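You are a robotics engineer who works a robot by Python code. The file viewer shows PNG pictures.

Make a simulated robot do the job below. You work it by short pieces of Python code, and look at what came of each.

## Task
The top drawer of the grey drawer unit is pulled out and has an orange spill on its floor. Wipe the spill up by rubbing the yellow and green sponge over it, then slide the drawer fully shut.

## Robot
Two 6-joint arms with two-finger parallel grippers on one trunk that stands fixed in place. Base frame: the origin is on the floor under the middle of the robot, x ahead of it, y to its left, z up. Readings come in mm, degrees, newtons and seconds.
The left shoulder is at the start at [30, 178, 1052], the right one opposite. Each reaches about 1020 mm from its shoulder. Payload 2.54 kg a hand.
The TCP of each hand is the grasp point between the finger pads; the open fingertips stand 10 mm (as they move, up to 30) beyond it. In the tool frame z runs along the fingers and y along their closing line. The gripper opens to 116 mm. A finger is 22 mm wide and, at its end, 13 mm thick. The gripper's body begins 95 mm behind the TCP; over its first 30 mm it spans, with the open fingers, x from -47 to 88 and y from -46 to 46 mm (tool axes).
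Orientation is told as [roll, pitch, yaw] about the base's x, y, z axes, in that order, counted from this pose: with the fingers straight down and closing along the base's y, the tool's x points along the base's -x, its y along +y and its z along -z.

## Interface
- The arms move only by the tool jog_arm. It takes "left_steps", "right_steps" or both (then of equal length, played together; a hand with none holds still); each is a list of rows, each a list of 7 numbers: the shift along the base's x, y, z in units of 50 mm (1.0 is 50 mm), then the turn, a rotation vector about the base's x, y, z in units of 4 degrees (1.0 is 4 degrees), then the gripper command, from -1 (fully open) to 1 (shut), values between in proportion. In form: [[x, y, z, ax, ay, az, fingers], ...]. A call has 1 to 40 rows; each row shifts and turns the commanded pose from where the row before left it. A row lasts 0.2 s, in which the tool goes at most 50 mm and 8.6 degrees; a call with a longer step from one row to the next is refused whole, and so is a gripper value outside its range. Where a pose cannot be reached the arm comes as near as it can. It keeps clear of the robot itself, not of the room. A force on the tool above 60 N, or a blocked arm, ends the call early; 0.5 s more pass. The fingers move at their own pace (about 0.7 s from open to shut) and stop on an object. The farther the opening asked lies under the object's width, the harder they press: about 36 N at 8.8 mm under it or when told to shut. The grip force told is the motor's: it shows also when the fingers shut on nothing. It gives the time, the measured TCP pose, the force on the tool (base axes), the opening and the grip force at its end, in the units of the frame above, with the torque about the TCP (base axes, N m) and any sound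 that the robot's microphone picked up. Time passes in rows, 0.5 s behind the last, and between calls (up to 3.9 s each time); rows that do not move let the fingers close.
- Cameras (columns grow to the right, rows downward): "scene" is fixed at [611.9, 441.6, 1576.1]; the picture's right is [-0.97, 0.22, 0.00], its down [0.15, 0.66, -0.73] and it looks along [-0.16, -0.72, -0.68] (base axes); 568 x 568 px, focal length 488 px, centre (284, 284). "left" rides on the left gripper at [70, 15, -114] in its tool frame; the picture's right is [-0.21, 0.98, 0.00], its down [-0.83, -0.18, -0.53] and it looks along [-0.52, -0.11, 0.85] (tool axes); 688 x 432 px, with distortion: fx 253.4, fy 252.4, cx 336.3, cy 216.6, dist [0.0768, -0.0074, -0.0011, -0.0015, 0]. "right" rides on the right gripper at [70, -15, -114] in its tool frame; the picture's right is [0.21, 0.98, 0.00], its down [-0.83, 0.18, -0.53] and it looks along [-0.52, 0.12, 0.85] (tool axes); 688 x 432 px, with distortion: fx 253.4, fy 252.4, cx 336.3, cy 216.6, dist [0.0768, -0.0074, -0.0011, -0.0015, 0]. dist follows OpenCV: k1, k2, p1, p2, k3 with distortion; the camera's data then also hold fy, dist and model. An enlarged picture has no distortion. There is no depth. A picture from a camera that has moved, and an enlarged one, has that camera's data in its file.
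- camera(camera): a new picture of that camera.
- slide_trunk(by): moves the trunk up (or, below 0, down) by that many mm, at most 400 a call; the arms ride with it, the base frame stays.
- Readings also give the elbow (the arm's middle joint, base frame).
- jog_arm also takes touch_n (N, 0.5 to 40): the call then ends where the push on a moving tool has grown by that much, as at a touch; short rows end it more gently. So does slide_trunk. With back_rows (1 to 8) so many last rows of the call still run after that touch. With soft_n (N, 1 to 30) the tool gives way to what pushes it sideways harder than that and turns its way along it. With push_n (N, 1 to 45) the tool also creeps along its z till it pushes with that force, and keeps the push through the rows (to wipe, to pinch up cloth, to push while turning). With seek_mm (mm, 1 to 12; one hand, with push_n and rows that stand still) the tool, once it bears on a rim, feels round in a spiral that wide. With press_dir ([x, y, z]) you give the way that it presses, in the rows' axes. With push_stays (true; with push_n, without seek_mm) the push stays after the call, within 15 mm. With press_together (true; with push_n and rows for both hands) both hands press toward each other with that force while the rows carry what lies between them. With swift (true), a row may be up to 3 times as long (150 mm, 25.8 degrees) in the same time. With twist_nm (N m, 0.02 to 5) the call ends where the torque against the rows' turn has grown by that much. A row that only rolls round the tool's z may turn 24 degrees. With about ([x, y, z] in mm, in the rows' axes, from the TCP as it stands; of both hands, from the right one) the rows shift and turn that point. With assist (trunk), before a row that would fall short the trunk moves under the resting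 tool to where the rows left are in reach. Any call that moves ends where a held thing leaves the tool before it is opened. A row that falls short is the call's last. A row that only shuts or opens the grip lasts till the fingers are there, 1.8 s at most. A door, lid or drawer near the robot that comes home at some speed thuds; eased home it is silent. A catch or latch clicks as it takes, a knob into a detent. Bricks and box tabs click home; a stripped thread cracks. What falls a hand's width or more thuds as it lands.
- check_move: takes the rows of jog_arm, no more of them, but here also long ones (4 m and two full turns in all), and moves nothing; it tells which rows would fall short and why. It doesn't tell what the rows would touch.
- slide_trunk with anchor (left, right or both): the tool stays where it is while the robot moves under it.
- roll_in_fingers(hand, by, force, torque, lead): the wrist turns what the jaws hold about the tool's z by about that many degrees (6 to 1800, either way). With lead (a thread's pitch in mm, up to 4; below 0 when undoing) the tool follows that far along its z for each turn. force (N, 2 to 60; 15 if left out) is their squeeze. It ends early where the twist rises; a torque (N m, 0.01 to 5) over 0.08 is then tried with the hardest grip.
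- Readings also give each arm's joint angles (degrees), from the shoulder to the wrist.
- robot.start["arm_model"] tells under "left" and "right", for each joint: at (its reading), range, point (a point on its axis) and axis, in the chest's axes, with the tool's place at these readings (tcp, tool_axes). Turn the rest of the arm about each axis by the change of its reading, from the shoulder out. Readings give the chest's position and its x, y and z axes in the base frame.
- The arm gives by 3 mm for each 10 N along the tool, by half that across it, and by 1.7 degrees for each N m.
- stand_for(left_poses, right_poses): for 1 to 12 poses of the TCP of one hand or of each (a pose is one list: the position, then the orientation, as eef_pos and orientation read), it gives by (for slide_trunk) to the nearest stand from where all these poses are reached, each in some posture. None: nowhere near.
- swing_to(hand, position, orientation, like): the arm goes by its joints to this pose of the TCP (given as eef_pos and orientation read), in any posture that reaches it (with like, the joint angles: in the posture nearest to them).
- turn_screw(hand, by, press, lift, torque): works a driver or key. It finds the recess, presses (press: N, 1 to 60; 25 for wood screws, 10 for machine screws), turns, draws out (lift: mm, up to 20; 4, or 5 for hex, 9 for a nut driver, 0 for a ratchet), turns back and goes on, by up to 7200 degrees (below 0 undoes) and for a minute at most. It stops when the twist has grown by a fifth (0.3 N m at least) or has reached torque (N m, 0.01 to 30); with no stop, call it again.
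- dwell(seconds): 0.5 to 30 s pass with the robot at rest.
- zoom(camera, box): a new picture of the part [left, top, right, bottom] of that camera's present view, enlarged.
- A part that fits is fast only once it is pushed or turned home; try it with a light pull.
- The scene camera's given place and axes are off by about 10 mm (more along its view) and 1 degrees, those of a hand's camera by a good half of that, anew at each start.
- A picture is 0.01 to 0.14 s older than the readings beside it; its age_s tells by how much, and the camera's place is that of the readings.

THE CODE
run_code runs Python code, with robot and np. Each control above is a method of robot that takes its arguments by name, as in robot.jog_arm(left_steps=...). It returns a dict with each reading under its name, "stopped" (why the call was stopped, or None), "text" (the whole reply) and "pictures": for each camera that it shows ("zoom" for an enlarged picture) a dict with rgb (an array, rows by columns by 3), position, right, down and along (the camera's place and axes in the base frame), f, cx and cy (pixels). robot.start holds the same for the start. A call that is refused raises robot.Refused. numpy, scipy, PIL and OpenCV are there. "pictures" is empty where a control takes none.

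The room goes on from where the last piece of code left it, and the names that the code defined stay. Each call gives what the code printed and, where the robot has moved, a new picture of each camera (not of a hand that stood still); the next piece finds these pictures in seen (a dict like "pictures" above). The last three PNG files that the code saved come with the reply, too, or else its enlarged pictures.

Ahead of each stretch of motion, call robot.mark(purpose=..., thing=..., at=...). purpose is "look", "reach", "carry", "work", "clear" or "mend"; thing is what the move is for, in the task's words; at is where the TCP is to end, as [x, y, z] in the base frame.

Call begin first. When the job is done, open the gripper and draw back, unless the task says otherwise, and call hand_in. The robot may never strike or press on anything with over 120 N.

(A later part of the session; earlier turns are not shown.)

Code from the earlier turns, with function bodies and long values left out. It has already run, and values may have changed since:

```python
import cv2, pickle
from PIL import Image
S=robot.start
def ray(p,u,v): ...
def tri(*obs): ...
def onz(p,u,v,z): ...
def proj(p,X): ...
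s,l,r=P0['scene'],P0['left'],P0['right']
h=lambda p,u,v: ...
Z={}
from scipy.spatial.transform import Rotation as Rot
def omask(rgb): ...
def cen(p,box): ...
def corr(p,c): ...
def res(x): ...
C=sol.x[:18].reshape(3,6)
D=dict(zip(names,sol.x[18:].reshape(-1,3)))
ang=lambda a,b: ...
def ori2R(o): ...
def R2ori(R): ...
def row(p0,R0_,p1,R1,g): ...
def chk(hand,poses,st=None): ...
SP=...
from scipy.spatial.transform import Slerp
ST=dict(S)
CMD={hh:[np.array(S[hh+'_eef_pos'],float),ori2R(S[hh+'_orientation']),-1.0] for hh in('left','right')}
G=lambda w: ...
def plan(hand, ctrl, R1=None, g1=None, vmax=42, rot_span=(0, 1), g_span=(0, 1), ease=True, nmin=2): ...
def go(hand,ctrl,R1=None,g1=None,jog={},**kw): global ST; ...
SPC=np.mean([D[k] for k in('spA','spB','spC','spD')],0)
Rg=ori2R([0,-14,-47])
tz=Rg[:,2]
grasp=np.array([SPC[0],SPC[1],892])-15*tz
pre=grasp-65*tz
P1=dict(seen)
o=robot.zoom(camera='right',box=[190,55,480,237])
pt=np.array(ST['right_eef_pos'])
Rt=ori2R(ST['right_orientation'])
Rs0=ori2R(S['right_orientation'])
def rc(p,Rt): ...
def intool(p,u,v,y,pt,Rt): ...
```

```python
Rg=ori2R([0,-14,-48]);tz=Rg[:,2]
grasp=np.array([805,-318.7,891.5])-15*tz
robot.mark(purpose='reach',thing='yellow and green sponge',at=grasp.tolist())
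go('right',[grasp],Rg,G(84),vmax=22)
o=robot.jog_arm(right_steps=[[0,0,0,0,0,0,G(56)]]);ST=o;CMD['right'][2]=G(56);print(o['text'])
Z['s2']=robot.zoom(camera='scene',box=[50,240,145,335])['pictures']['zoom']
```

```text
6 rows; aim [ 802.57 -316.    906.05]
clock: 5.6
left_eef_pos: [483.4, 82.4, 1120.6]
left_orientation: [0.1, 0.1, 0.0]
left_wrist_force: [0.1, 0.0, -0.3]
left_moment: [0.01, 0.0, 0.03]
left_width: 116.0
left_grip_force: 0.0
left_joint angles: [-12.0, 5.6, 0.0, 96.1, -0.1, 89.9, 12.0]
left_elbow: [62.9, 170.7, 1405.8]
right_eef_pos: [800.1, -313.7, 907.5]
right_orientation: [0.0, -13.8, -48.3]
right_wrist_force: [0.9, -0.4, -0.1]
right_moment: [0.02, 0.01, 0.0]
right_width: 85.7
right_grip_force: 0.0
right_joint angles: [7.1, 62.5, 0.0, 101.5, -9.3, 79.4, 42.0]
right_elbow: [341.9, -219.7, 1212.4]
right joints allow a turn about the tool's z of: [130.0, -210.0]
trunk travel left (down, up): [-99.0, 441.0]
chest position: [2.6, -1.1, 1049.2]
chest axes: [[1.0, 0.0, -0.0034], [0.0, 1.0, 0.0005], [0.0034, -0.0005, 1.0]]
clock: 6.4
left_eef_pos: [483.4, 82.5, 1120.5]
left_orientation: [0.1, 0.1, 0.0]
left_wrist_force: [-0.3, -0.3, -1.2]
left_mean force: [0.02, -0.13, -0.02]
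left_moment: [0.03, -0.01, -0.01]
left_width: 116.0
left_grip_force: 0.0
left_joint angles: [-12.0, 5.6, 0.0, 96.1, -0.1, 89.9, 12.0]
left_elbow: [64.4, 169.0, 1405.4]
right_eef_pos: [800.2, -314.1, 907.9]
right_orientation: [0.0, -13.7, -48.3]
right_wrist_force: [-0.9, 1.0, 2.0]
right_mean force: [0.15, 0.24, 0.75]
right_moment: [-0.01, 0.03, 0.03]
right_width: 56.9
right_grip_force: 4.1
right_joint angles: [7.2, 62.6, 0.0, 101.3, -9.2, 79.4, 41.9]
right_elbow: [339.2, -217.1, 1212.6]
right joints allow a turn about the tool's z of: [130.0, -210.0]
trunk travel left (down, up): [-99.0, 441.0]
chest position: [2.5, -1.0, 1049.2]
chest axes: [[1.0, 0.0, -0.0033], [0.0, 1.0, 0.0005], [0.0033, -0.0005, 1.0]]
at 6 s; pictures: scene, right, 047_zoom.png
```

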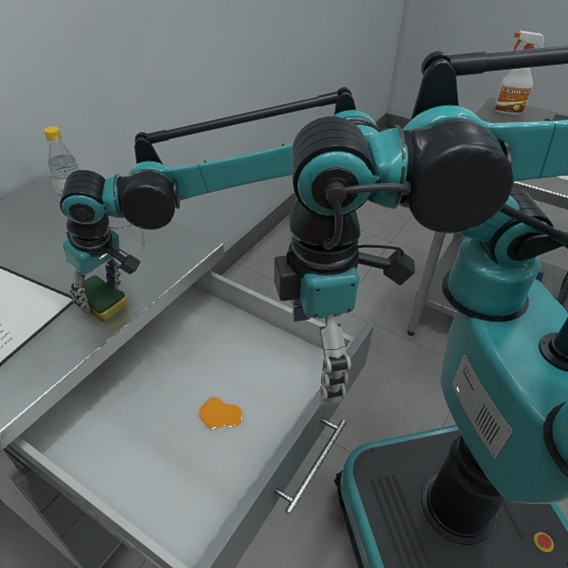

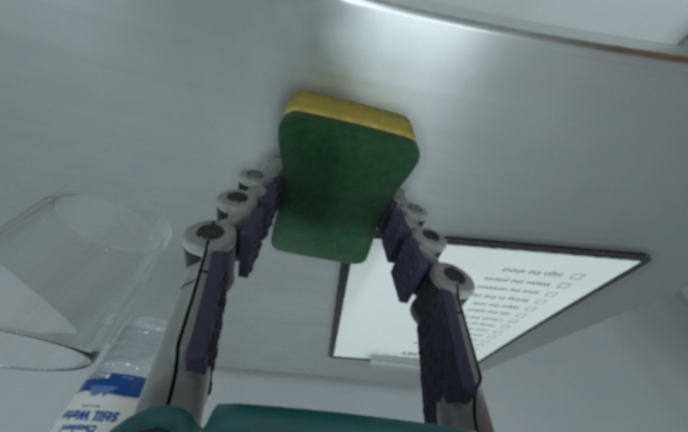

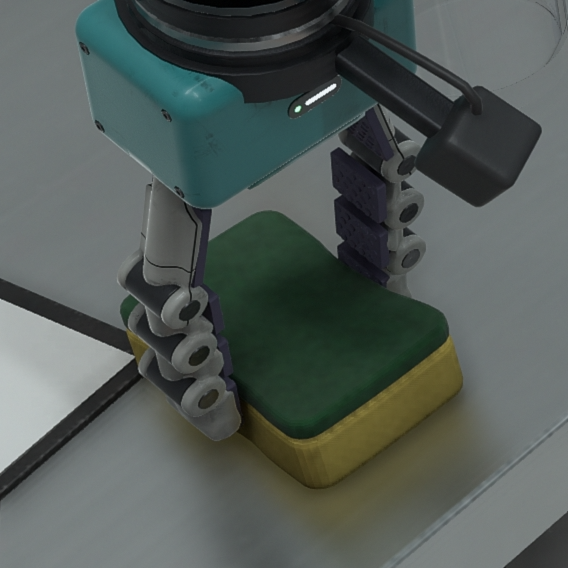

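```python
P2=dict(seen)
o=robot.jog_arm(right_steps=[[0,0,0,0,0,0,G(44)]]);ST=o;CMD['right'][2]=G(44)
def show(o,hand='right'):
    print('\n'.join(x for x in o['text'].split('\n') if not x.startswith(('left' if hand=='right' else 'right','chest a','trunk'))))
show(o)
Z['s3']=robot.zoom(camera='scene',box=[50,240,145,335])['pictures']['zoom']
```

```text
clock: 7.4
right_eef_pos: [800.3, -314.2, 907.5]
right_orientation: [0.0, -13.7, -48.2]
right_wrist_force: [0.3, -0.4, 3.6]
right_mean force: [-0.04, 0.05, 2.48]
right_moment: [0.03, -0.03, -0.02]
right_width: 45.3
right_grip_force: 7.3
right_joint angles: [7.2, 62.7, 0.0, 101.2, -9.2, 79.5, 41.9]
right_elbow: [340.8, -217.2, 1212.4]
right joints allow a turn about the tool's z of: [130.0, -210.0]
chest position: [2.3, -0.9, 1049.2]
at 7 s; pictures: scene, right, 050_zoom.png
```

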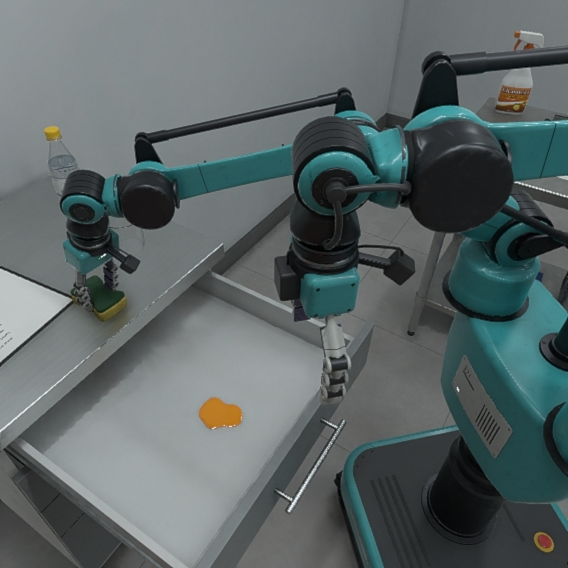

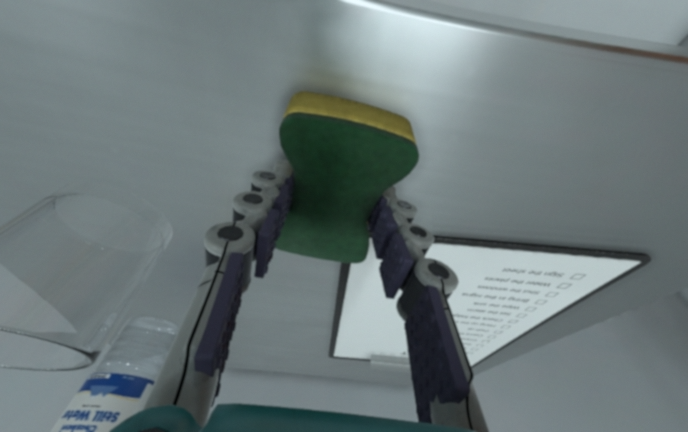

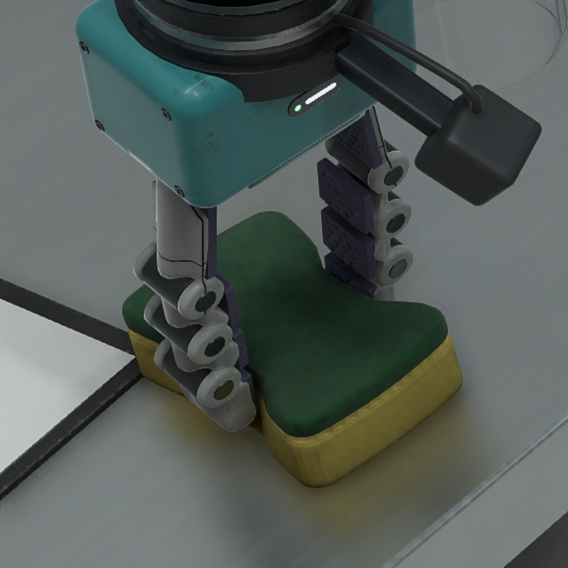

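```python
P3=dict(seen);PICK=[np.array(ST['right_eef_pos']),CMD['right'][0].copy()]
a=np.radians(44.3);U=np.array([np.cos(a),np.sin(a),0]);N=np.array([np.sin(a),-np.cos(a),0]);O=(D['topR']+D['topL'])/2*[1,1,0]
un=lambda P:np.c_[(np.atleast_2d(P)-O)@U,(np.atleast_2d(P)-O)@N,np.atleast_2d(P)[:,2]]
W_=lambda u,n,z:O+u*U+n*N+[0,0,z]
q=un(SP);print(q.min(0),q.max(0));uc,nc=(q.min(0)+q.max(0))[:2]/2
Rw=ori2R([0,-13.8,-46])
tgt=W_(uc-70,nc-6.5,786)
ctrl=[CMD['right'][0]+[0,0,80],tgt+[0,0,210],tgt]
rows,end,pts=plan('right',ctrl,Rw);print(un(pts))
qq=un(pts);ok=all(z>930 for u,n,z in qq[3:] if n>-75)
print(ok,robot.check_move(right_steps=rows)['text'])
if ok:
    robot.mark(purpose='carry',thing='yellow and green sponge',at=(tgt-[0,0,20]).tolist())
    go('right',ctrl,Rw)
    Z['s4']=robot.zoom(camera='scene',box=[180,320,310,450])['pictures']['zoom']
```

```text
[ -37.24 -256.75  727.5 ] [  33.39 -168.4   727.5 ]
[[  -5.23   77.15  906.05]
 [  -5.46   76.14  913.96]
 [  -8.36   63.24  933.54]
 [ -16.16   28.59  951.28]
 [ -24.8    -9.76  958.18]
 [ -33.57  -48.73  957.85]
 [ -42.22  -87.15  951.18]
 [ -50.5  -123.93  938.03]
 [ -58.07 -157.52  917.84]
 [ -64.39 -185.63  890.26]
 [ -68.92 -205.75  856.15]
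 [ -71.37 -216.62  817.85]
 [ -71.89 -218.93  794.  ]
 [ -71.92 -219.07  786.  ]]
True every row is in reach
13 rows; aim [ 547.95 -150.58  786.  ]
clock: 10.5
left_eef_pos: [483.1, 83.8, 1120.4]
left_orientation: [0.0, 0.1, 0.0]
left_wrist_force: [-0.3, 0.7, 0.1]
left_moment: [0.03, 0.0, -0.01]
left_width: 116.0
left_grip_force: 0.1
left_joint angles: [-11.9, 5.7, 0.0, 96.1, -0.1, 89.9, 11.9]
left_elbow: [64.4, 169.0, 1405.4]
right_eef_pos: [546.0, -146.4, 789.0]
right_orientation: [-0.1, -14.0, -46.1]
right_wrist_force: [-0.8, 0.3, -0.2]
right_moment: [-0.02, -0.03, 0.05]
right_width: 44.7
right_grip_force: 6.3
right_joint angles: [-8.9, 40.4, 0.0, 152.9, -11.6, 82.0, 55.9]
right_elbow: [256.0, -143.7, 1319.1]
right joints allow a turn about the tool's z of: [110.0, -220.0]
trunk travel left (down, up): [-99.0, 441.0]
chest position: [2.0, -0.5, 1049.2]
chest axes: [[1.0, 0.0, -0.0028], [0.0, 1.0, 0.0], [0.0028, 0.0, 1.0]]
at 11 s; pictures: scene, right, 054_zoom.png
```

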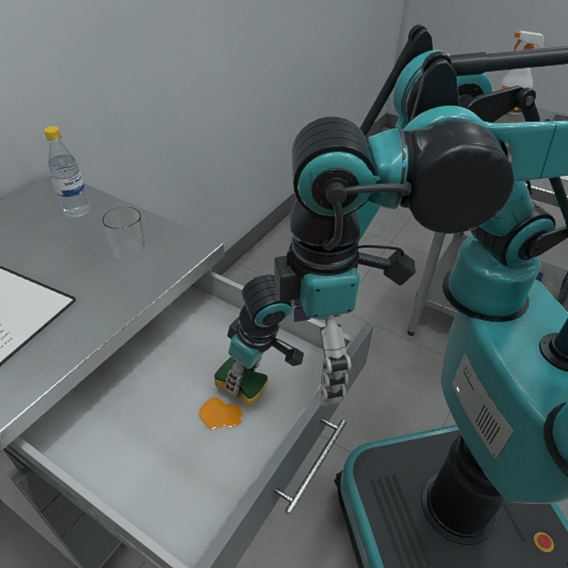

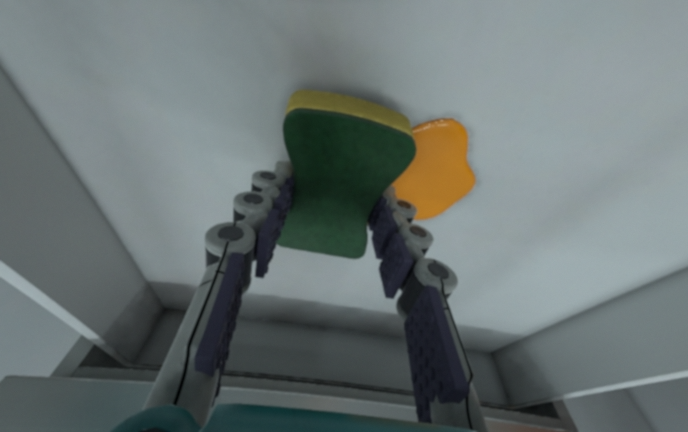

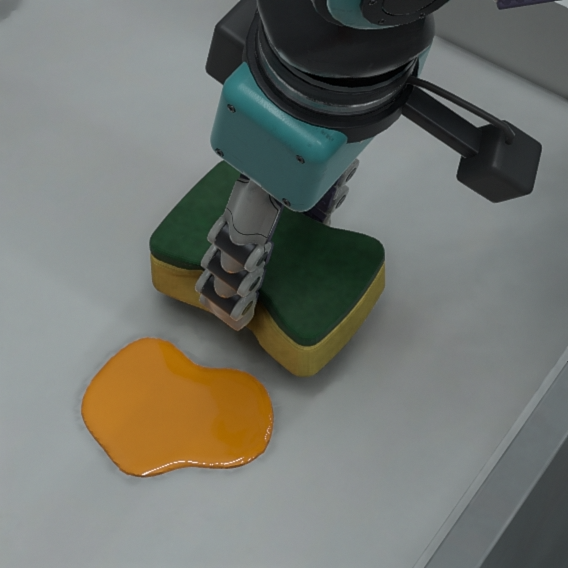

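```python
P4=dict(seen)
def spill_pts(p,z=727.5,minA=3):
    m=omask(p['rgb']).astype(np.uint8);out=[]
    for ct in cv2.findContours(m,cv2.RETR_EXTERNAL,cv2.CHAIN_APPROX_NONE)[0]:
        if cv2.contourArea(ct)>=minA:
            q=un(np.array([onz(p,u,v,z) for u,v in ct[:,0]]));out.append((cv2.contourArea(ct),q.min(0)[:2],q.max(0)[:2]))
    return out
print(spill_pts(rc(P4['right'],ori2R(ST['right_orientation']))))
def go(hand,ctrl,R1=None,g1=None,jog={},**kw):
    global ST
    rows,end,pts=plan(hand,ctrl,R1,g1,**kw)
    o=robot.jog_arm(**{hand+'_steps':rows},**jog);ST=o
    CMD[hand]=end
    if o['stopped']: CMD[hand]=[np.array(o[hand+'_eef_pos'],float),ori2R(o[hand+'_orientation']),end[2]]
    print(len(rows),'rows; aim',end[0],'un',un(np.array(o[hand+'_eef_pos'])),o['stopped']);show(o,hand);return o
t2=tgt.copy();t2[2]=758
robot.mark(purpose='work',thing='orange spill',at=[t2[0],t2[1],764])
go('right',[t2],jog=dict(touch_n=3.5),vmax=3,ease=False)
Z['s5']=robot.zoom(camera='scene',box=[180,320,310,450])['pictures']['zoom']
```

```text
[(5100.5, array([ -28.42, -260.72]), array([  32.61, -174.57]))]
10 rows; aim [ 547.95 -150.58  758.  ] un [[ -71.88 -222.77  767.5 ]] stopped in row 10 (right hand): the force on the tool changed by as much as was asked; the commanded pose now lies on the row's line, as far along as the tool got
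clock: 13.0
right_eef_pos: [545.4, -147.9, 767.5]
right_orientation: [-0.1, -14.0, -46.1]
right_wrist_force: [0.1, 0.0, 2.2]
right_moment: [0.0, -0.03, -0.01]
right_width: 45.2
right_grip_force: 6.6
right_joint angles: [-8.8, 43.8, 0.0, 155.9, -11.6, 82.0, 55.8]
right_elbow: [273.2, -138.7, 1306.5]
right joints allow a turn about the tool's z of: [110.0, -220.0]
chest position: [2.0, -0.4, 1049.6]
stopped in row 10 (right hand): the force on the tool changed by as much as was asked; the commanded pose now lies on the row's line, as far along as the tool got
at 13 s; pictures: scene, right, 057_zoom.png
```

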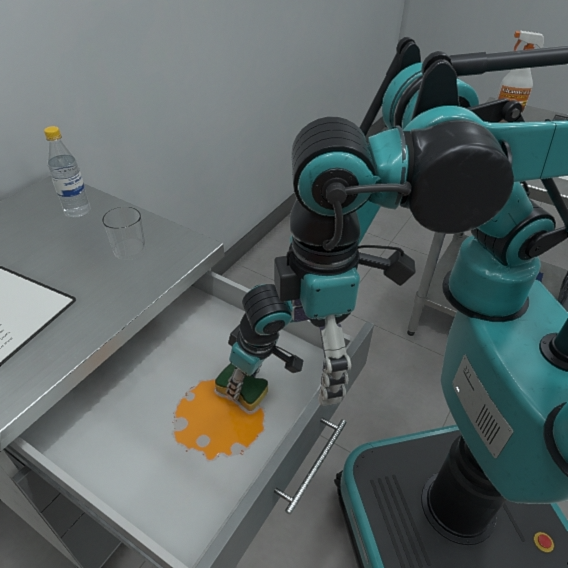

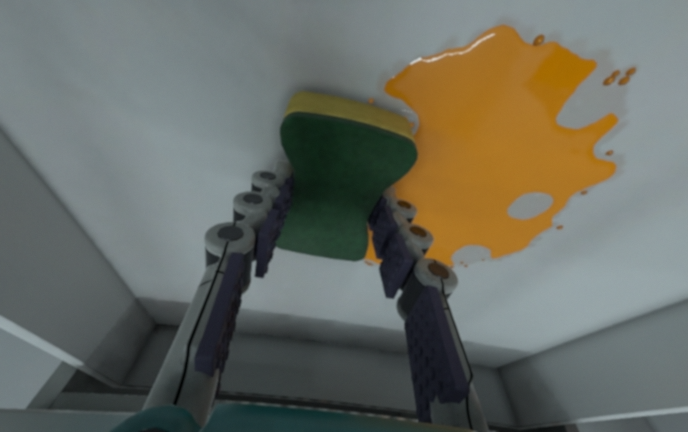

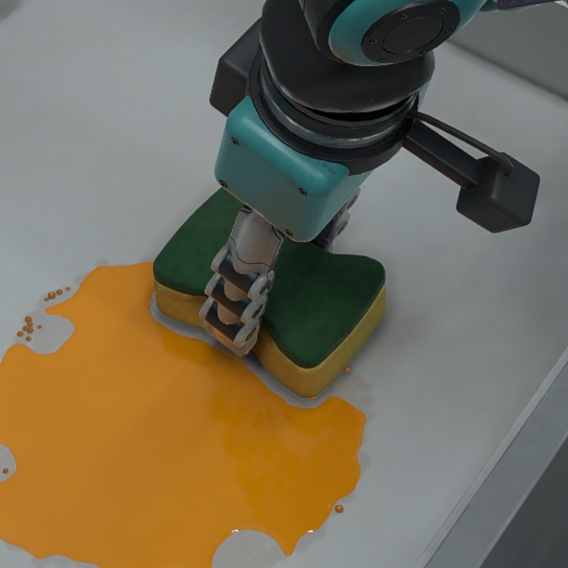

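```python
import matplotlib
matplotlib.use('Agg')
```

```text
Traceback (most recent call last):
  File "code16", line 2, in <module>
    import matplotlib
ModuleNotFoundError: No module named 'matplotlib'
at 13 s; pictures: none, as the robot has not moved
```

```python
def ortho(p,z=728,ur=(-260,260),nr=(-380,0),k=2):
    uu,nn=np.meshgrid(np.arange(ur[0],ur[1],1/k),np.arange(nr[0],nr[1],1/k))
    X=O+uu[...,None]*U+nn[...,None]*N+[0,0,z]-p['position']
    x,y,w=X@p['right'],X@p['down'],X@p['along'];x=x/w;y=y/w
    if p.get('dist') is not None:
        k1,k2,p1,p2,_=p['dist'];r2=x*x+y*y;f=1+k1*r2+k2*r2*r2
        x,y=x*f+2*p1*x*y+p2*(r2+2*x*x),y*f+p1*(r2+2*y*y)+2*p2*x*y
    im=cv2.remap(p['rgb'],(x*p['f']+p['cx']).astype(np.float32),(y*p.get('fy',p['f'])+p['cy']).astype(np.float32),cv2.INTER_LINEAR)
    for u in range(-250,251,50):
        c=int((u-ur[0])*k);cv2.line(im,(c,0),(c,im.shape[0]),(60,60,200),1);cv2.putText(im,str(u),(c+2,12),0,.45,(255,0,0))
    for n in range(-400,301,50):
        c=int((n-nr[0])*k);cv2.line(im,(0,c),(im.shape[1],c),(60,60,200),1);cv2.putText(im,str(n),(2,c-2),0,.45,(255,0,0))
    return im
def maps(box=[130,330,300,500]):
    o=robot.zoom(camera='scene',box=box);zs=o['pictures']['zoom']
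    o2=robot.camera(camera='right');zr=o2['pictures']['right']
    Image.fromarray(zs['rgb']).save('zs.png')
    Image.fromarray(ortho(corr(zs,C[0]))).save('os.png')
    Image.fromarray(ortho(rc(zr,ori2R(ST['right_orientation'])))).save('or.png')
    return zs,zr
zs,zr=maps()
```

```text
at 15 s; pictures: zs.png, os.png, or.png
```

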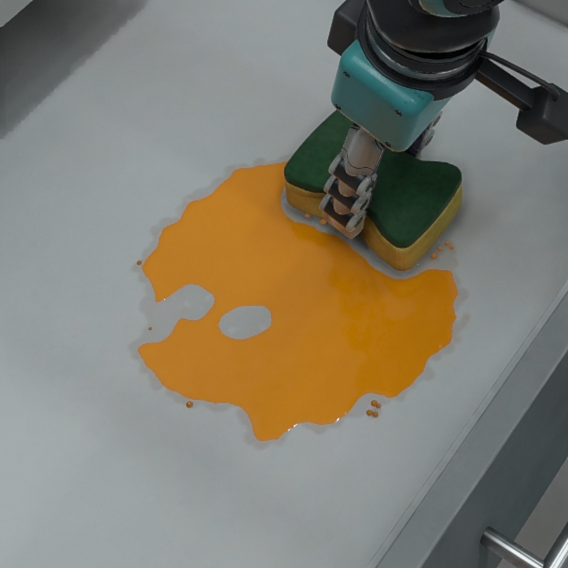

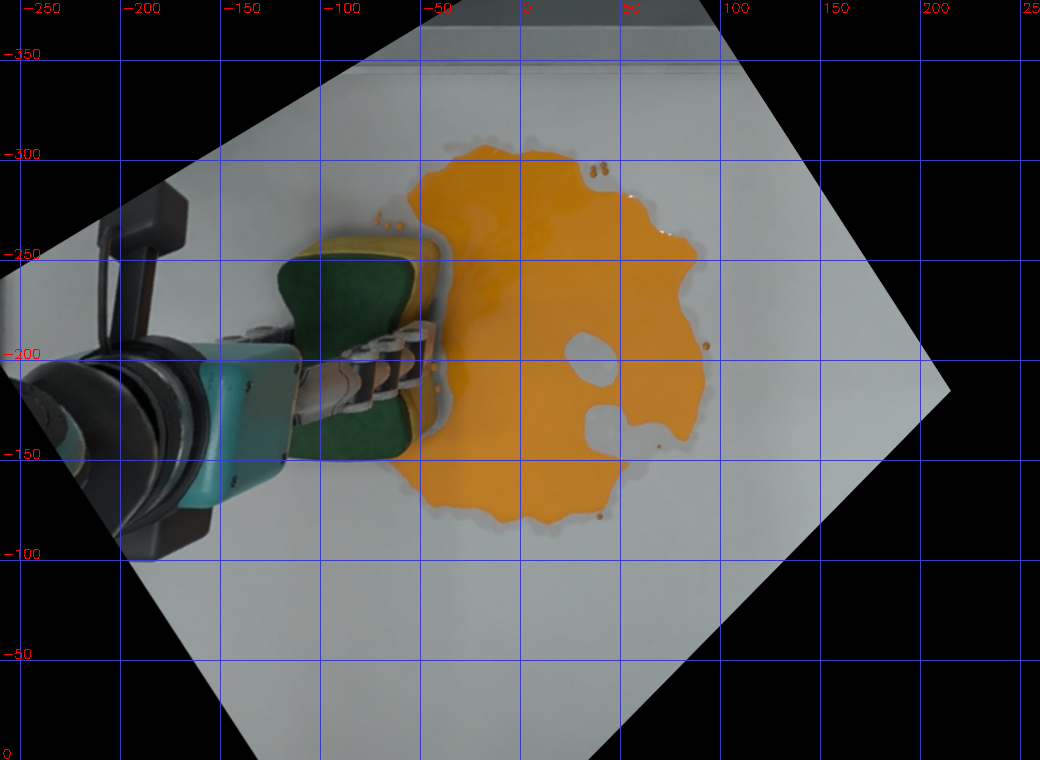

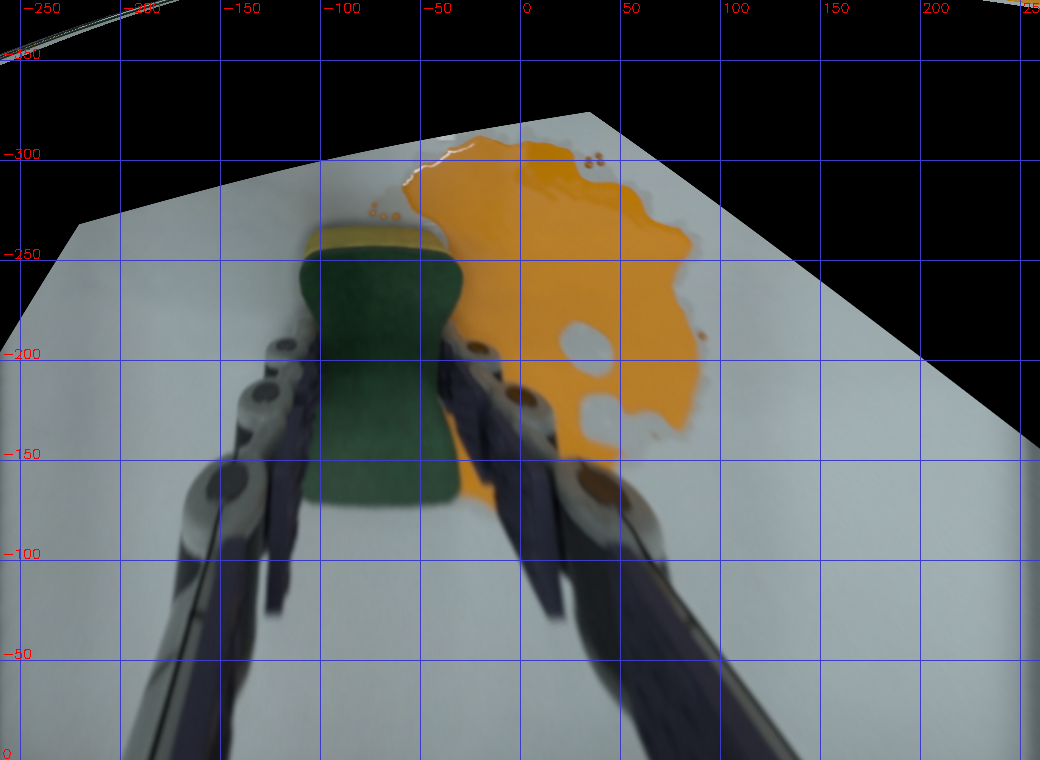

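```python
PUSH=dict(push_n=5,press_dir=[0,0,-1])
CMD['right'][1]=Rw
e=W_(0,-222.8,CMD['right'][0][2])
robot.mark(purpose='work',thing='orange spill',at=e.tolist())
go('right',[e],jog=PUSH,vmax=7)
zs,zr=maps()
```

```text
13 rows; aim [596.83 -97.68 767.5 ] un [[   0.33 -222.03  766.4 ]] None
clock: 18.2
right_eef_pos: [597.6, -98.0, 766.4]
right_orientation: [-0.4, -13.9, -46.1]
right_wrist_force: [-2.0, -1.0, 4.5]
right_moment: [-0.01, 0.03, 0.01]
right_width: 45.2
right_grip_force: 7.0
right_joint angles: [-13.2, 49.0, 0.0, 148.1, -12.2, 83.1, 60.1]
right_elbow: [291.3, -117.6, 1285.2]
right joints allow a turn about the tool's z of: [110.0, -230.0]
chest position: [1.9, -0.3, 1049.7]
at 19 s; pictures: scene, right, zs.png, os.png, or.png
```

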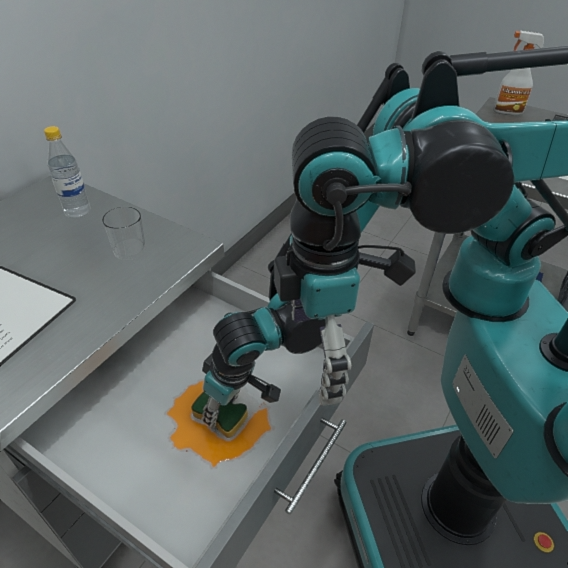

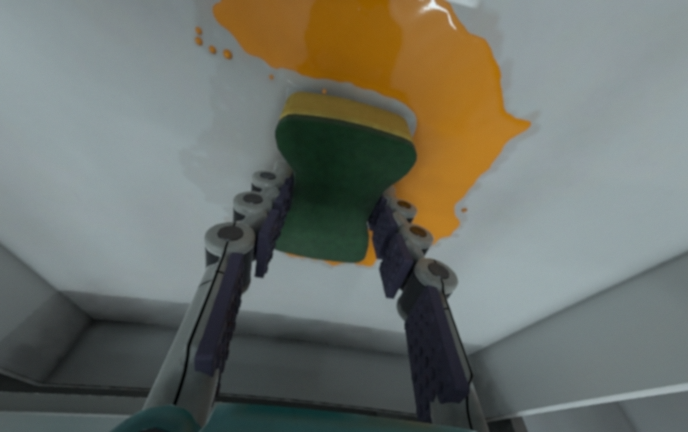

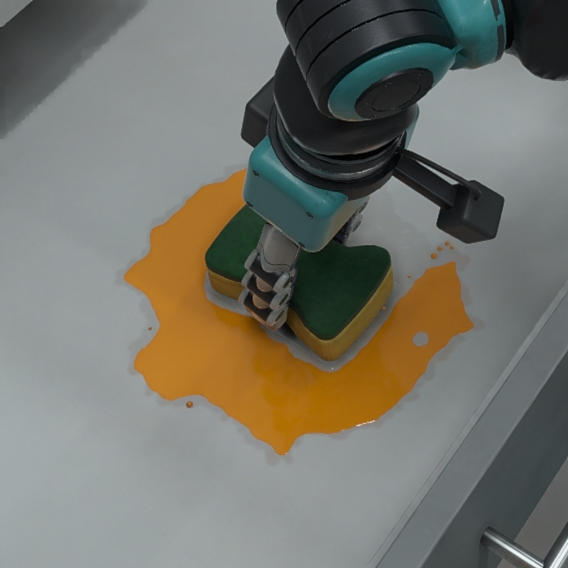

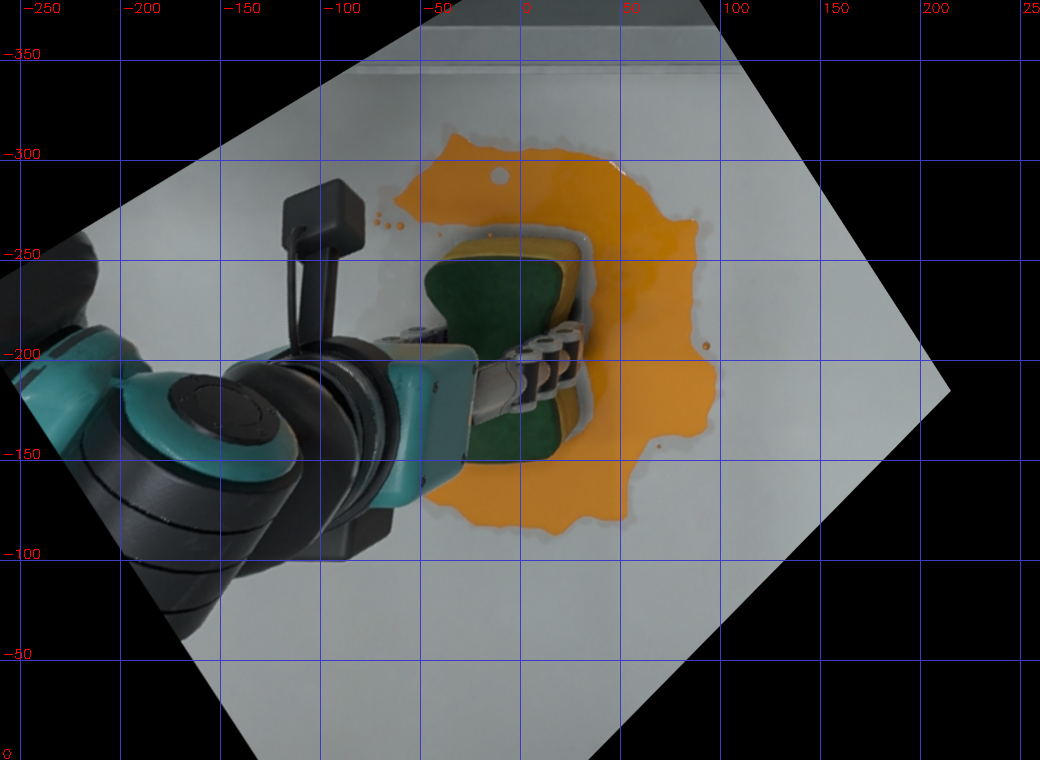

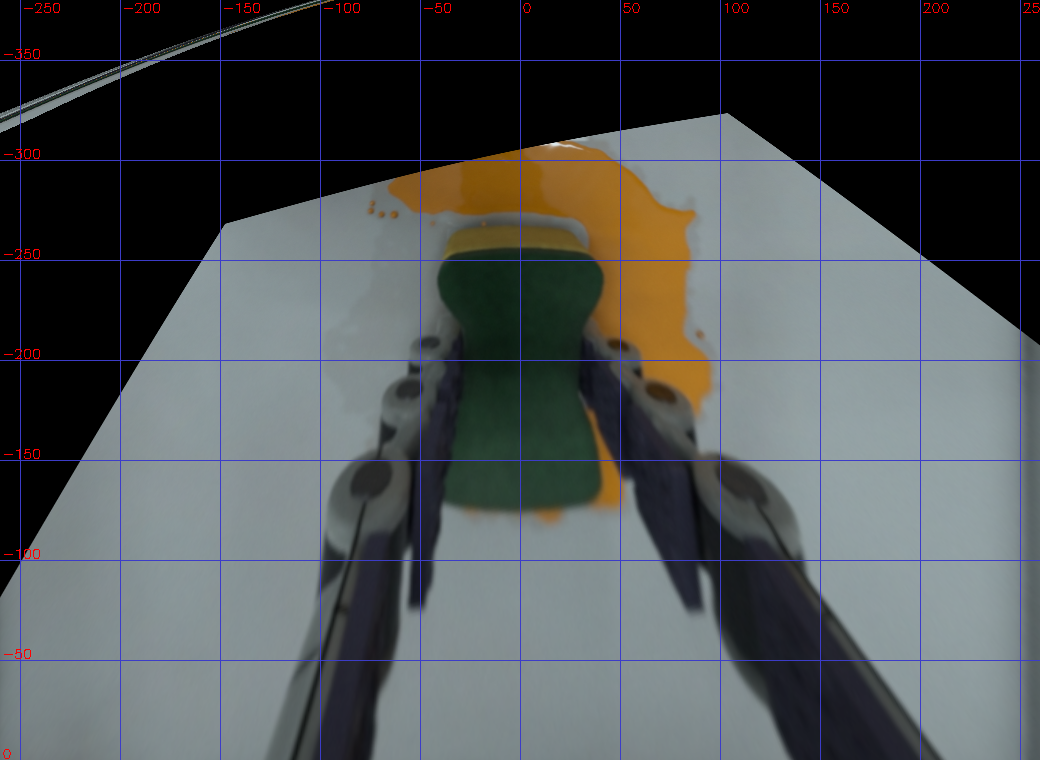

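```python
print('panel top outer L',un(tri((corr(l,C[1]),869/2,410/2),(corr(r,C[2]),1131/2,536/2))[0]))
print('panel top inner L',un(tri((corr(l,C[1]),858/2,422/2),(corr(r,C[2]),1113/2,541/2))[0]))
print(un(np.array([D[k] for k in('hR','hL','pR','pL','boxFR','boxFL','topRb')])))
def wipe_rows(way,step=8,rad=3):
    p0=CMD['right'][0];P=np.array([p0]+[W_(u,n,p0[2]) for u,n in way])
    sl=np.r_[0,np.cumsum(np.linalg.norm(np.diff(P,axis=0),axis=1))];n=int(np.ceil(sl[-1]/step))
    t=np.linspace(0,sl[-1],n+1);Q=np.c_[[np.interp(t,sl,P[:,i]) for i in range(3)]].T
    for _ in range(rad):Q[1:-1]=.25*Q[:-2]+.5*Q[1:-1]+.25*Q[2:]
    return [[*(d/50),0,0,0,CMD['right'][2]] for d in np.diff(Q,axis=0)],Q
def wipe(way,**kw):
    global ST
    rows,Q=wipe_rows(way,**kw);rows=np.array(rows).tolist()
    c=robot.check_move(right_steps=rows[:40])['text'];print(len(rows),c)
    assert 'every row' in c and len(rows)<=40
    robot.mark(purpose='work',thing='orange spill',at=Q[-1].tolist())
    o=robot.jog_arm(right_steps=rows,**PUSH);ST=o
    CMD['right'][0]=np.array(o['right_eef_pos']) if o['stopped'] else np.r_[Q[-1][:2],o['right_eef_pos'][2]]
    print(un(np.array(o['right_eef_pos'])),o['stopped']);show(o)
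wipe([(88,-222),(88,-157),(-75,-157)],step=8)
zs,zr=maps()
```

```text
panel top outer L [[ 298.93 -392.71  820.2 ]]
panel top inner L [[ 302.88 -376.14  816.2 ]]
[[-102.8  -430.56  760.62]
 [  96.17 -431.8   760.51]
 [ -82.61 -393.46  760.64]
 [  77.37 -394.11  760.66]
 [-269.47 -370.7   802.24]
 [ 262.39 -368.84  802.21]
 [-294.6    -6.79  838.83]]
40 every row is in reach
[[ -73.34 -156.99  765.2 ]] None
clock: 29.5
right_eef_pos: [590.3, -196.0, 765.2]
right_orientation: [0.2, -14.0, -46.2]
right_wrist_force: [1.7, 1.5, 4.7]
right_moment: [0.03, -0.06, 0.0]
right_width: 45.2
right_grip_force: 7.1
right_joint angles: [-2.7, 47.4, 0.0, 151.3, -10.5, 80.6, 49.7]
right_elbow: [289.9, -166.3, 1292.2]
right joints allow a turn about the tool's z of: [120.0, -220.0]
chest position: [2.0, -0.3, 1049.7]
at 30 s; pictures: scene, right, zs.png, os.png, or.png
```

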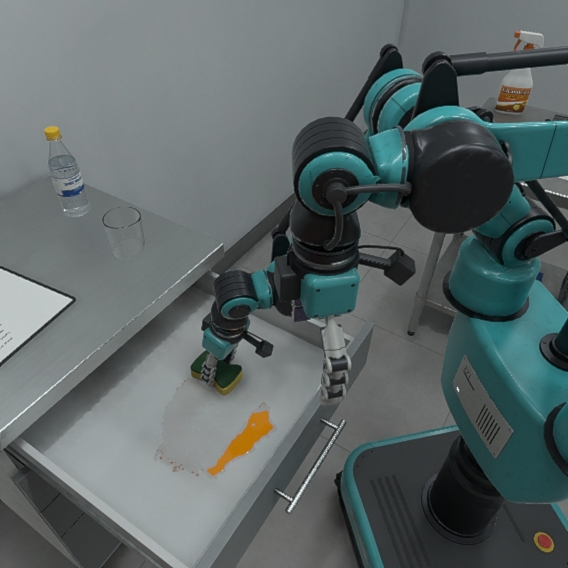

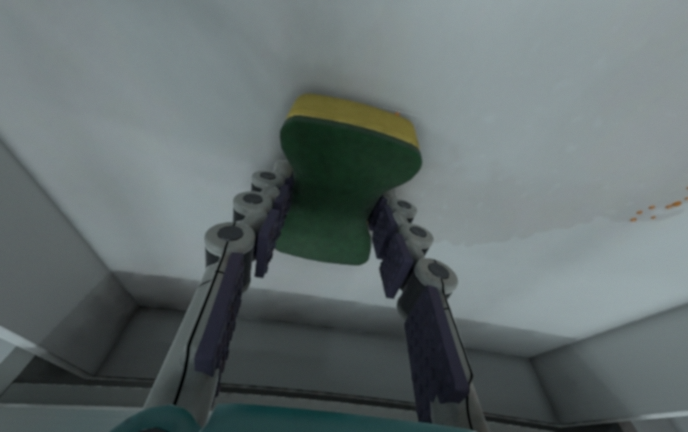

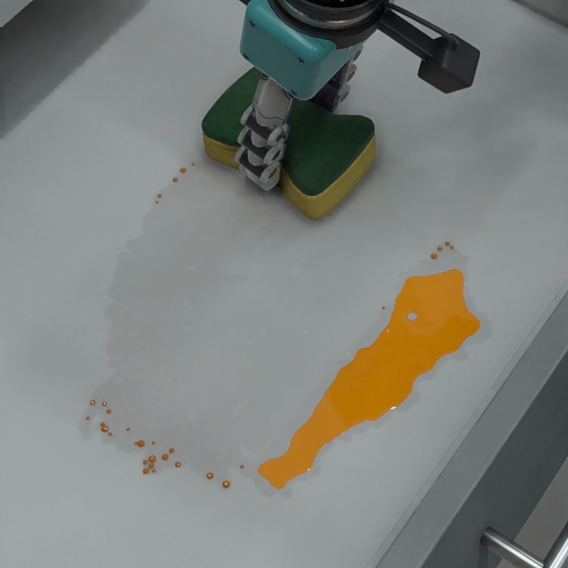

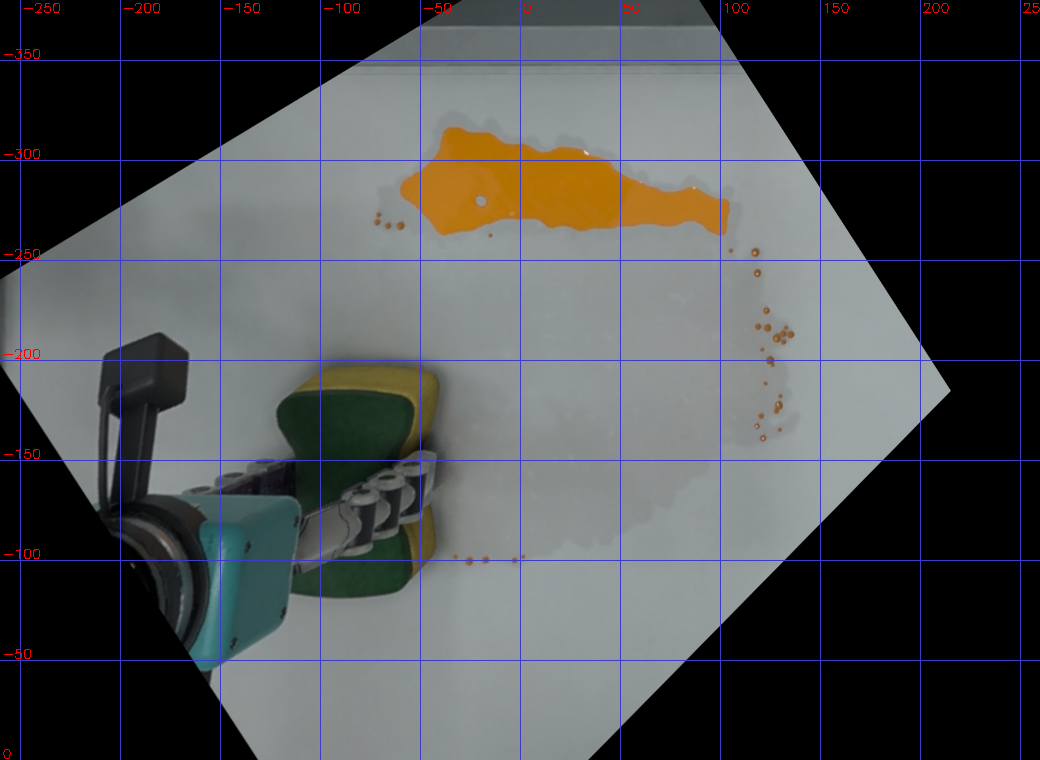

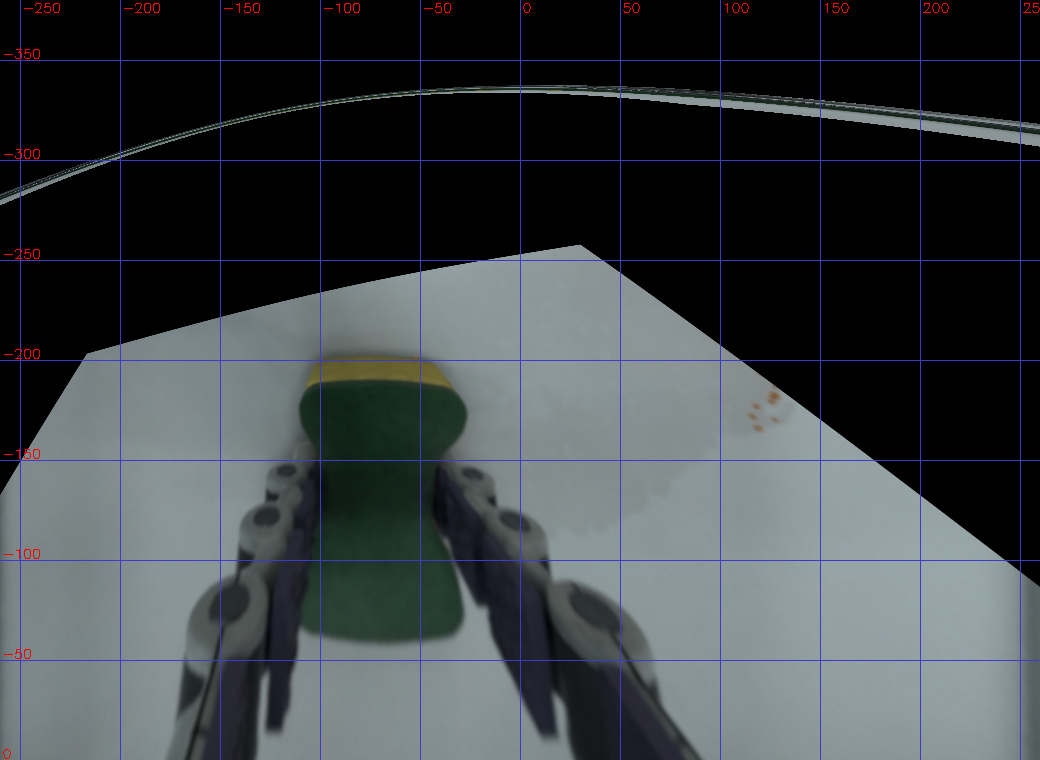

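```python
print('green box',tri((corr(l,C[1]),1168/2,130/2),(corr(r,C[2]),1207/2,390/2)))
for uv in[(1180,20),(860,360)]:print(onz(corr(l,C[1]),uv[0]/2,uv[1]/2,100))
def pushpose(u,n,z,t,yaw=-45.7):
    R=ori2R([0,-t,yaw]);return [*(W_(u,n,z)-28*R[:,2]),0,-t,yaw]
wait=[400,230,1010,0,-35,-45.7]
for t in(35,40,45,50,55):
  for u in(0,40):
    print(t,u,chk('left',[wait,pushpose(u,-420,810,t),pushpose(u,-393,787,t),pushpose(u,-200,787,t),pushpose(u,25,787,t)],ST)['text'])
```

```text
green box (array([661.4, 897.4, 218.3]), [4.5, 4.5])
[519.72 956.92 100.  ]
[1023.62  443.33  100.  ]
35 0 left hand would fall short: row 2, 3, 4, 5 (row 2: joint 3 at its end (1 is at the shoulder); short by 32.0 mm and 0.0 degrees; no clear posture reaches the last pose from here; it does with the tool turned by [-14.0, -1.0, -6.0] degrees about the base axes; with assist the robot looks for a place from which the rows are in reach)
35 40 left hand would fall short: row 2, 3, 5 (row 2: joint 3 at its end (1 is at the shoulder); short by 10.0 mm and 0.0 degrees; the last pose is in reach with the trunk moved by -50.0 mm; with assist the robot looks for a place from which the rows are in reach)
40 0 left hand would fall short: row 2, 3, 4, 5 (row 2: joint 3 at its end (1 is at the shoulder); short by 56.0 mm and 1.0 degrees; no clear posture reaches the last pose from here; it does with the tool turned by [-13.0, -2.0, -7.0] degrees about the base axes; with assist the robot looks for a place from which the rows are in reach)
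40 40 left hand would fall short: row 2, 3, 4 (row 2: joint 3 at its end (1 is at the shoulder); short by 37.0 mm and 1.0 degrees; another posture of the arm reaches the last pose; with assist the robot looks for a place from which the rows are in reach)
45 0 left hand would fall short: row 2, 3, 4, 5 (row 2: joint 3 at its end (1 is at the shoulder); short by 74.0 mm and 3.0 degrees; no clear posture reaches the last pose from here; it does with the tool turned by [-7.0, 8.0, -11.0] degrees about the base axes; with assist the robot looks for a place from which the rows are in reach)
45 40 left hand would fall short: row 2, 3, 4 (row 2: joint 3 at its end (1 is at the shoulder); short by 61.0 mm and 3.0 degrees; another posture of the arm reaches the last pose; with assist the robot looks for a place from which the rows are in reach)
50 0 left hand would fall short: row 2, 3, 4, 5 (row 2: joint 3 at its end (1 is at the shoulder); short by 91.0 mm and 5.0 degrees; no clear posture reaches the last pose from here; it does with the tool turned by [-7.0, 7.0, -12.0] degrees about the base axes; with assist the robot looks for a place from which the rows are in reach)
50 40 left hand would fall short: row 2, 3, 4 (row 2: joint 3 at its end (1 is at the shoulder); short by 78.0 mm and 5.0 degrees; another posture of the arm reaches the last pose; with assist the robot looks for a place from which the rows are in reach)
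55 0 left hand would fall short: row 2, 3, 4, 5 (row 2: joint 3 at its end (1 is at the shoulder); short by 104.0 mm and 9.0 degrees; no clear posture reaches the last pose from here; it does with the tool turned by [-6.0, 6.0, -12.0] degrees about the base axes; with assist the robot looks for a place from which the rows are in reach)
55 40 left hand would fall short: row 2, 3, 4, 5 (row 2: joint 3 at its end (1 is at the shoulder); short by 92.0 mm and 8.0 degrees; another posture of the arm reaches the last pose; with assist the robot looks for a place from which the rows are in reach)
at 30 s; pictures: scene
```

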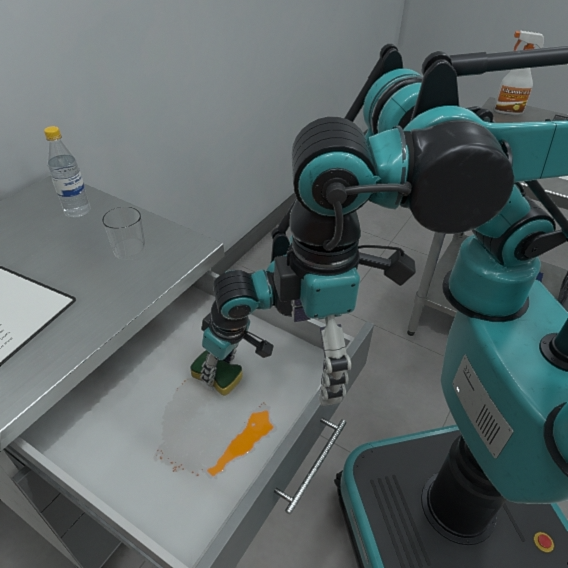

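```python
cur=[*ST['right_eef_pos'],*ST['right_orientation']]
for t in(20,30,40):
  for u in(-60,0):
    print('R',t,u,chk('right',[[560,-160,900,0,-14,-46],pushpose(u,-470,860,t),pushpose(u,-470,750,t),pushpose(u,-200,750,t),pushpose(u,-20,750,t)],ST)['text'])
for t in(15,20,25):
  for u in(0,40):
    print('L',t,u,chk('left',[[420,250,1020,0,-t,-45.7],pushpose(u,-470,860,t),pushpose(u,-470,750,t),pushpose(u,-400,750,t)],ST)['text'])
```

```text
R 20 -60 every row is in reach
R 20 0 right hand would fall short: row 2, 3, 4 (row 2: the arm would meet the other arm; short by 188.0 mm and 4.0 degrees; another posture of the arm reaches the last pose; with assist the robot looks for a place from which the rows are in reach)
R 30 -60 right hand would fall short: row 3, 4 (row 3: joint 3 at its end (1 is at the shoulder); short by 17.0 mm and 0.0 degrees; another posture of the arm reaches the last pose; with assist the robot looks for a place from which the rows are in reach)
R 30 0 right hand would fall short: row 2, 3, 4 (row 2: the arm would meet the other arm; short by 199.0 mm and 11.0 degrees; another posture of the arm reaches the last pose; with assist the robot looks for a place from which the rows are in reach)
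R 40 -60 right hand would fall short: row 3, 4, 5 (row 3: joint 3 at its end (1 is at the shoulder); short by 38.0 mm and 0.0 degrees; another posture of the arm reaches the last pose; with assist the robot looks for a place from which the rows are in reach)
R 40 0 right hand would fall short: row 2, 3, 4, 5 (row 2: the arm would meet the other arm; short by 209.0 mm and 18.0 degrees; another posture of the arm reaches the last pose; with assist the robot looks for a place from which the rows are in reach)
L 15 0 left hand would fall short: row 3, 4 (row 3: joint 3 at its end (1 is at the shoulder); short by 25.0 mm and 0.0 degrees; another posture of the arm reaches the last pose; with assist the robot looks for a place from which the rows are in reach)
L 15 40 left hand would fall short: row 3 (row 3: joint 3 at its end (1 is at the shoulder); short by 10.0 mm and 0.0 degrees; another posture of the arm reaches the last pose; with assist the robot looks for a place from which the rows are in reach)
L 20 0 left hand would fall short: row 3, 4 (row 3: joint 3 at its end (1 is at the shoulder); short by 42.0 mm and 0.0 degrees; the last pose is in reach with the trunk moved by -50.0 mm; with assist the robot looks for a place from which the rows are in reach)
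L 20 40 left hand would fall short: row 3, 4 (row 3: joint 3 at its end (1 is at the shoulder); short by 28.0 mm and 0.0 degrees; another posture of the arm reaches the last pose; with assist the robot looks for a place from which the rows are in reach)
L 25 0 left hand would fall short: row 3, 4 (row 3: joint 3 at its end (1 is at the shoulder); short by 58.0 mm and 0.0 degrees; the last pose is in reach with the trunk moved by -50.0 mm; with assist the robot looks for a place from which the rows are in reach)
L 25 40 left hand would fall short: row 3, 4 (row 3: joint 3 at its end (1 is at the shoulder); short by 45.0 mm and 0.0 degrees; the last pose is in reach with the trunk moved by -50.0 mm; with assist the robot looks for a place from which the rows are in reach)
at 30 s; pictures: scene
```

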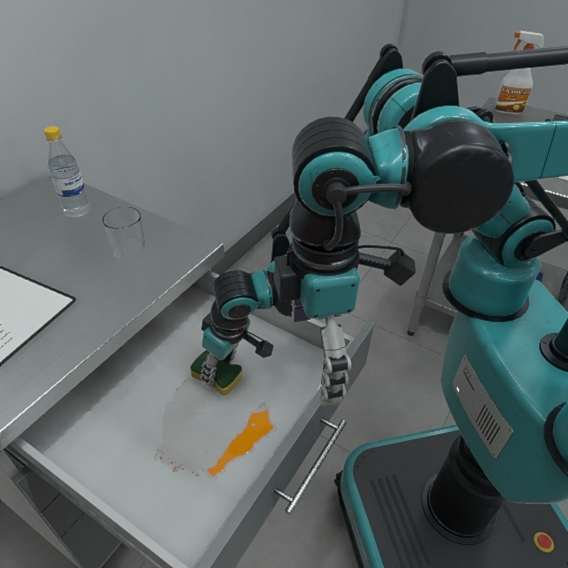

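```python
robot.mark(purpose='clear',thing='left hand, out of the way of the wiping arm',at=[400,330,1125])
go('left',[[400,330,1125]])
wipe([(-80,-292),(118,-292)],step=8.5)
zs,zr=maps([120,330,310,520])
```

```text
9 rows; aim [ 400.  330. 1125.] un [[ 155.97 -667.89 1127.6 ]] None
clock: 32.6
left_eef_pos: [397.6, 329.8, 1127.6]
left_orientation: [0.0, 0.1, 0.0]
left_wrist_force: [-0.8, 0.5, 0.1]
left_moment: [0.03, -0.01, 0.02]
left_width: 116.0
left_grip_force: 0.0
left_joint angles: [22.4, -5.0, 0.0, 95.2, 0.0, 89.9, -22.4]
left_elbow: [1.2, 167.1, 1406.2]
left joints allow a turn about the tool's z of: [150.0, -190.0]
chest position: [2.3, 0.1, 1050.4]
40 every row is in reach
[[ 118.42 -291.64  764.4 ]] None
clock: 41.1
right_eef_pos: [633.5, 34.3, 764.4]
right_orientation: [-0.5, -14.1, -46.1]
right_wrist_force: [-2.0, -1.6, 4.9]
right_moment: [-0.07, 0.06, -0.01]
right_width: 45.2
right_grip_force: 6.8
right_joint angles: [-24.4, 56.8, 0.0, 137.4, -13.3, 85.7, 71.1]
right_elbow: [296.8, -54.6, 1244.8]
right joints allow a turn about the tool's z of: [100.0, -240.0]
chest position: [2.2, 0.5, 1050.4]
at 41 s; pictures: scene, right, left, zs.png, os.png, or.png
```

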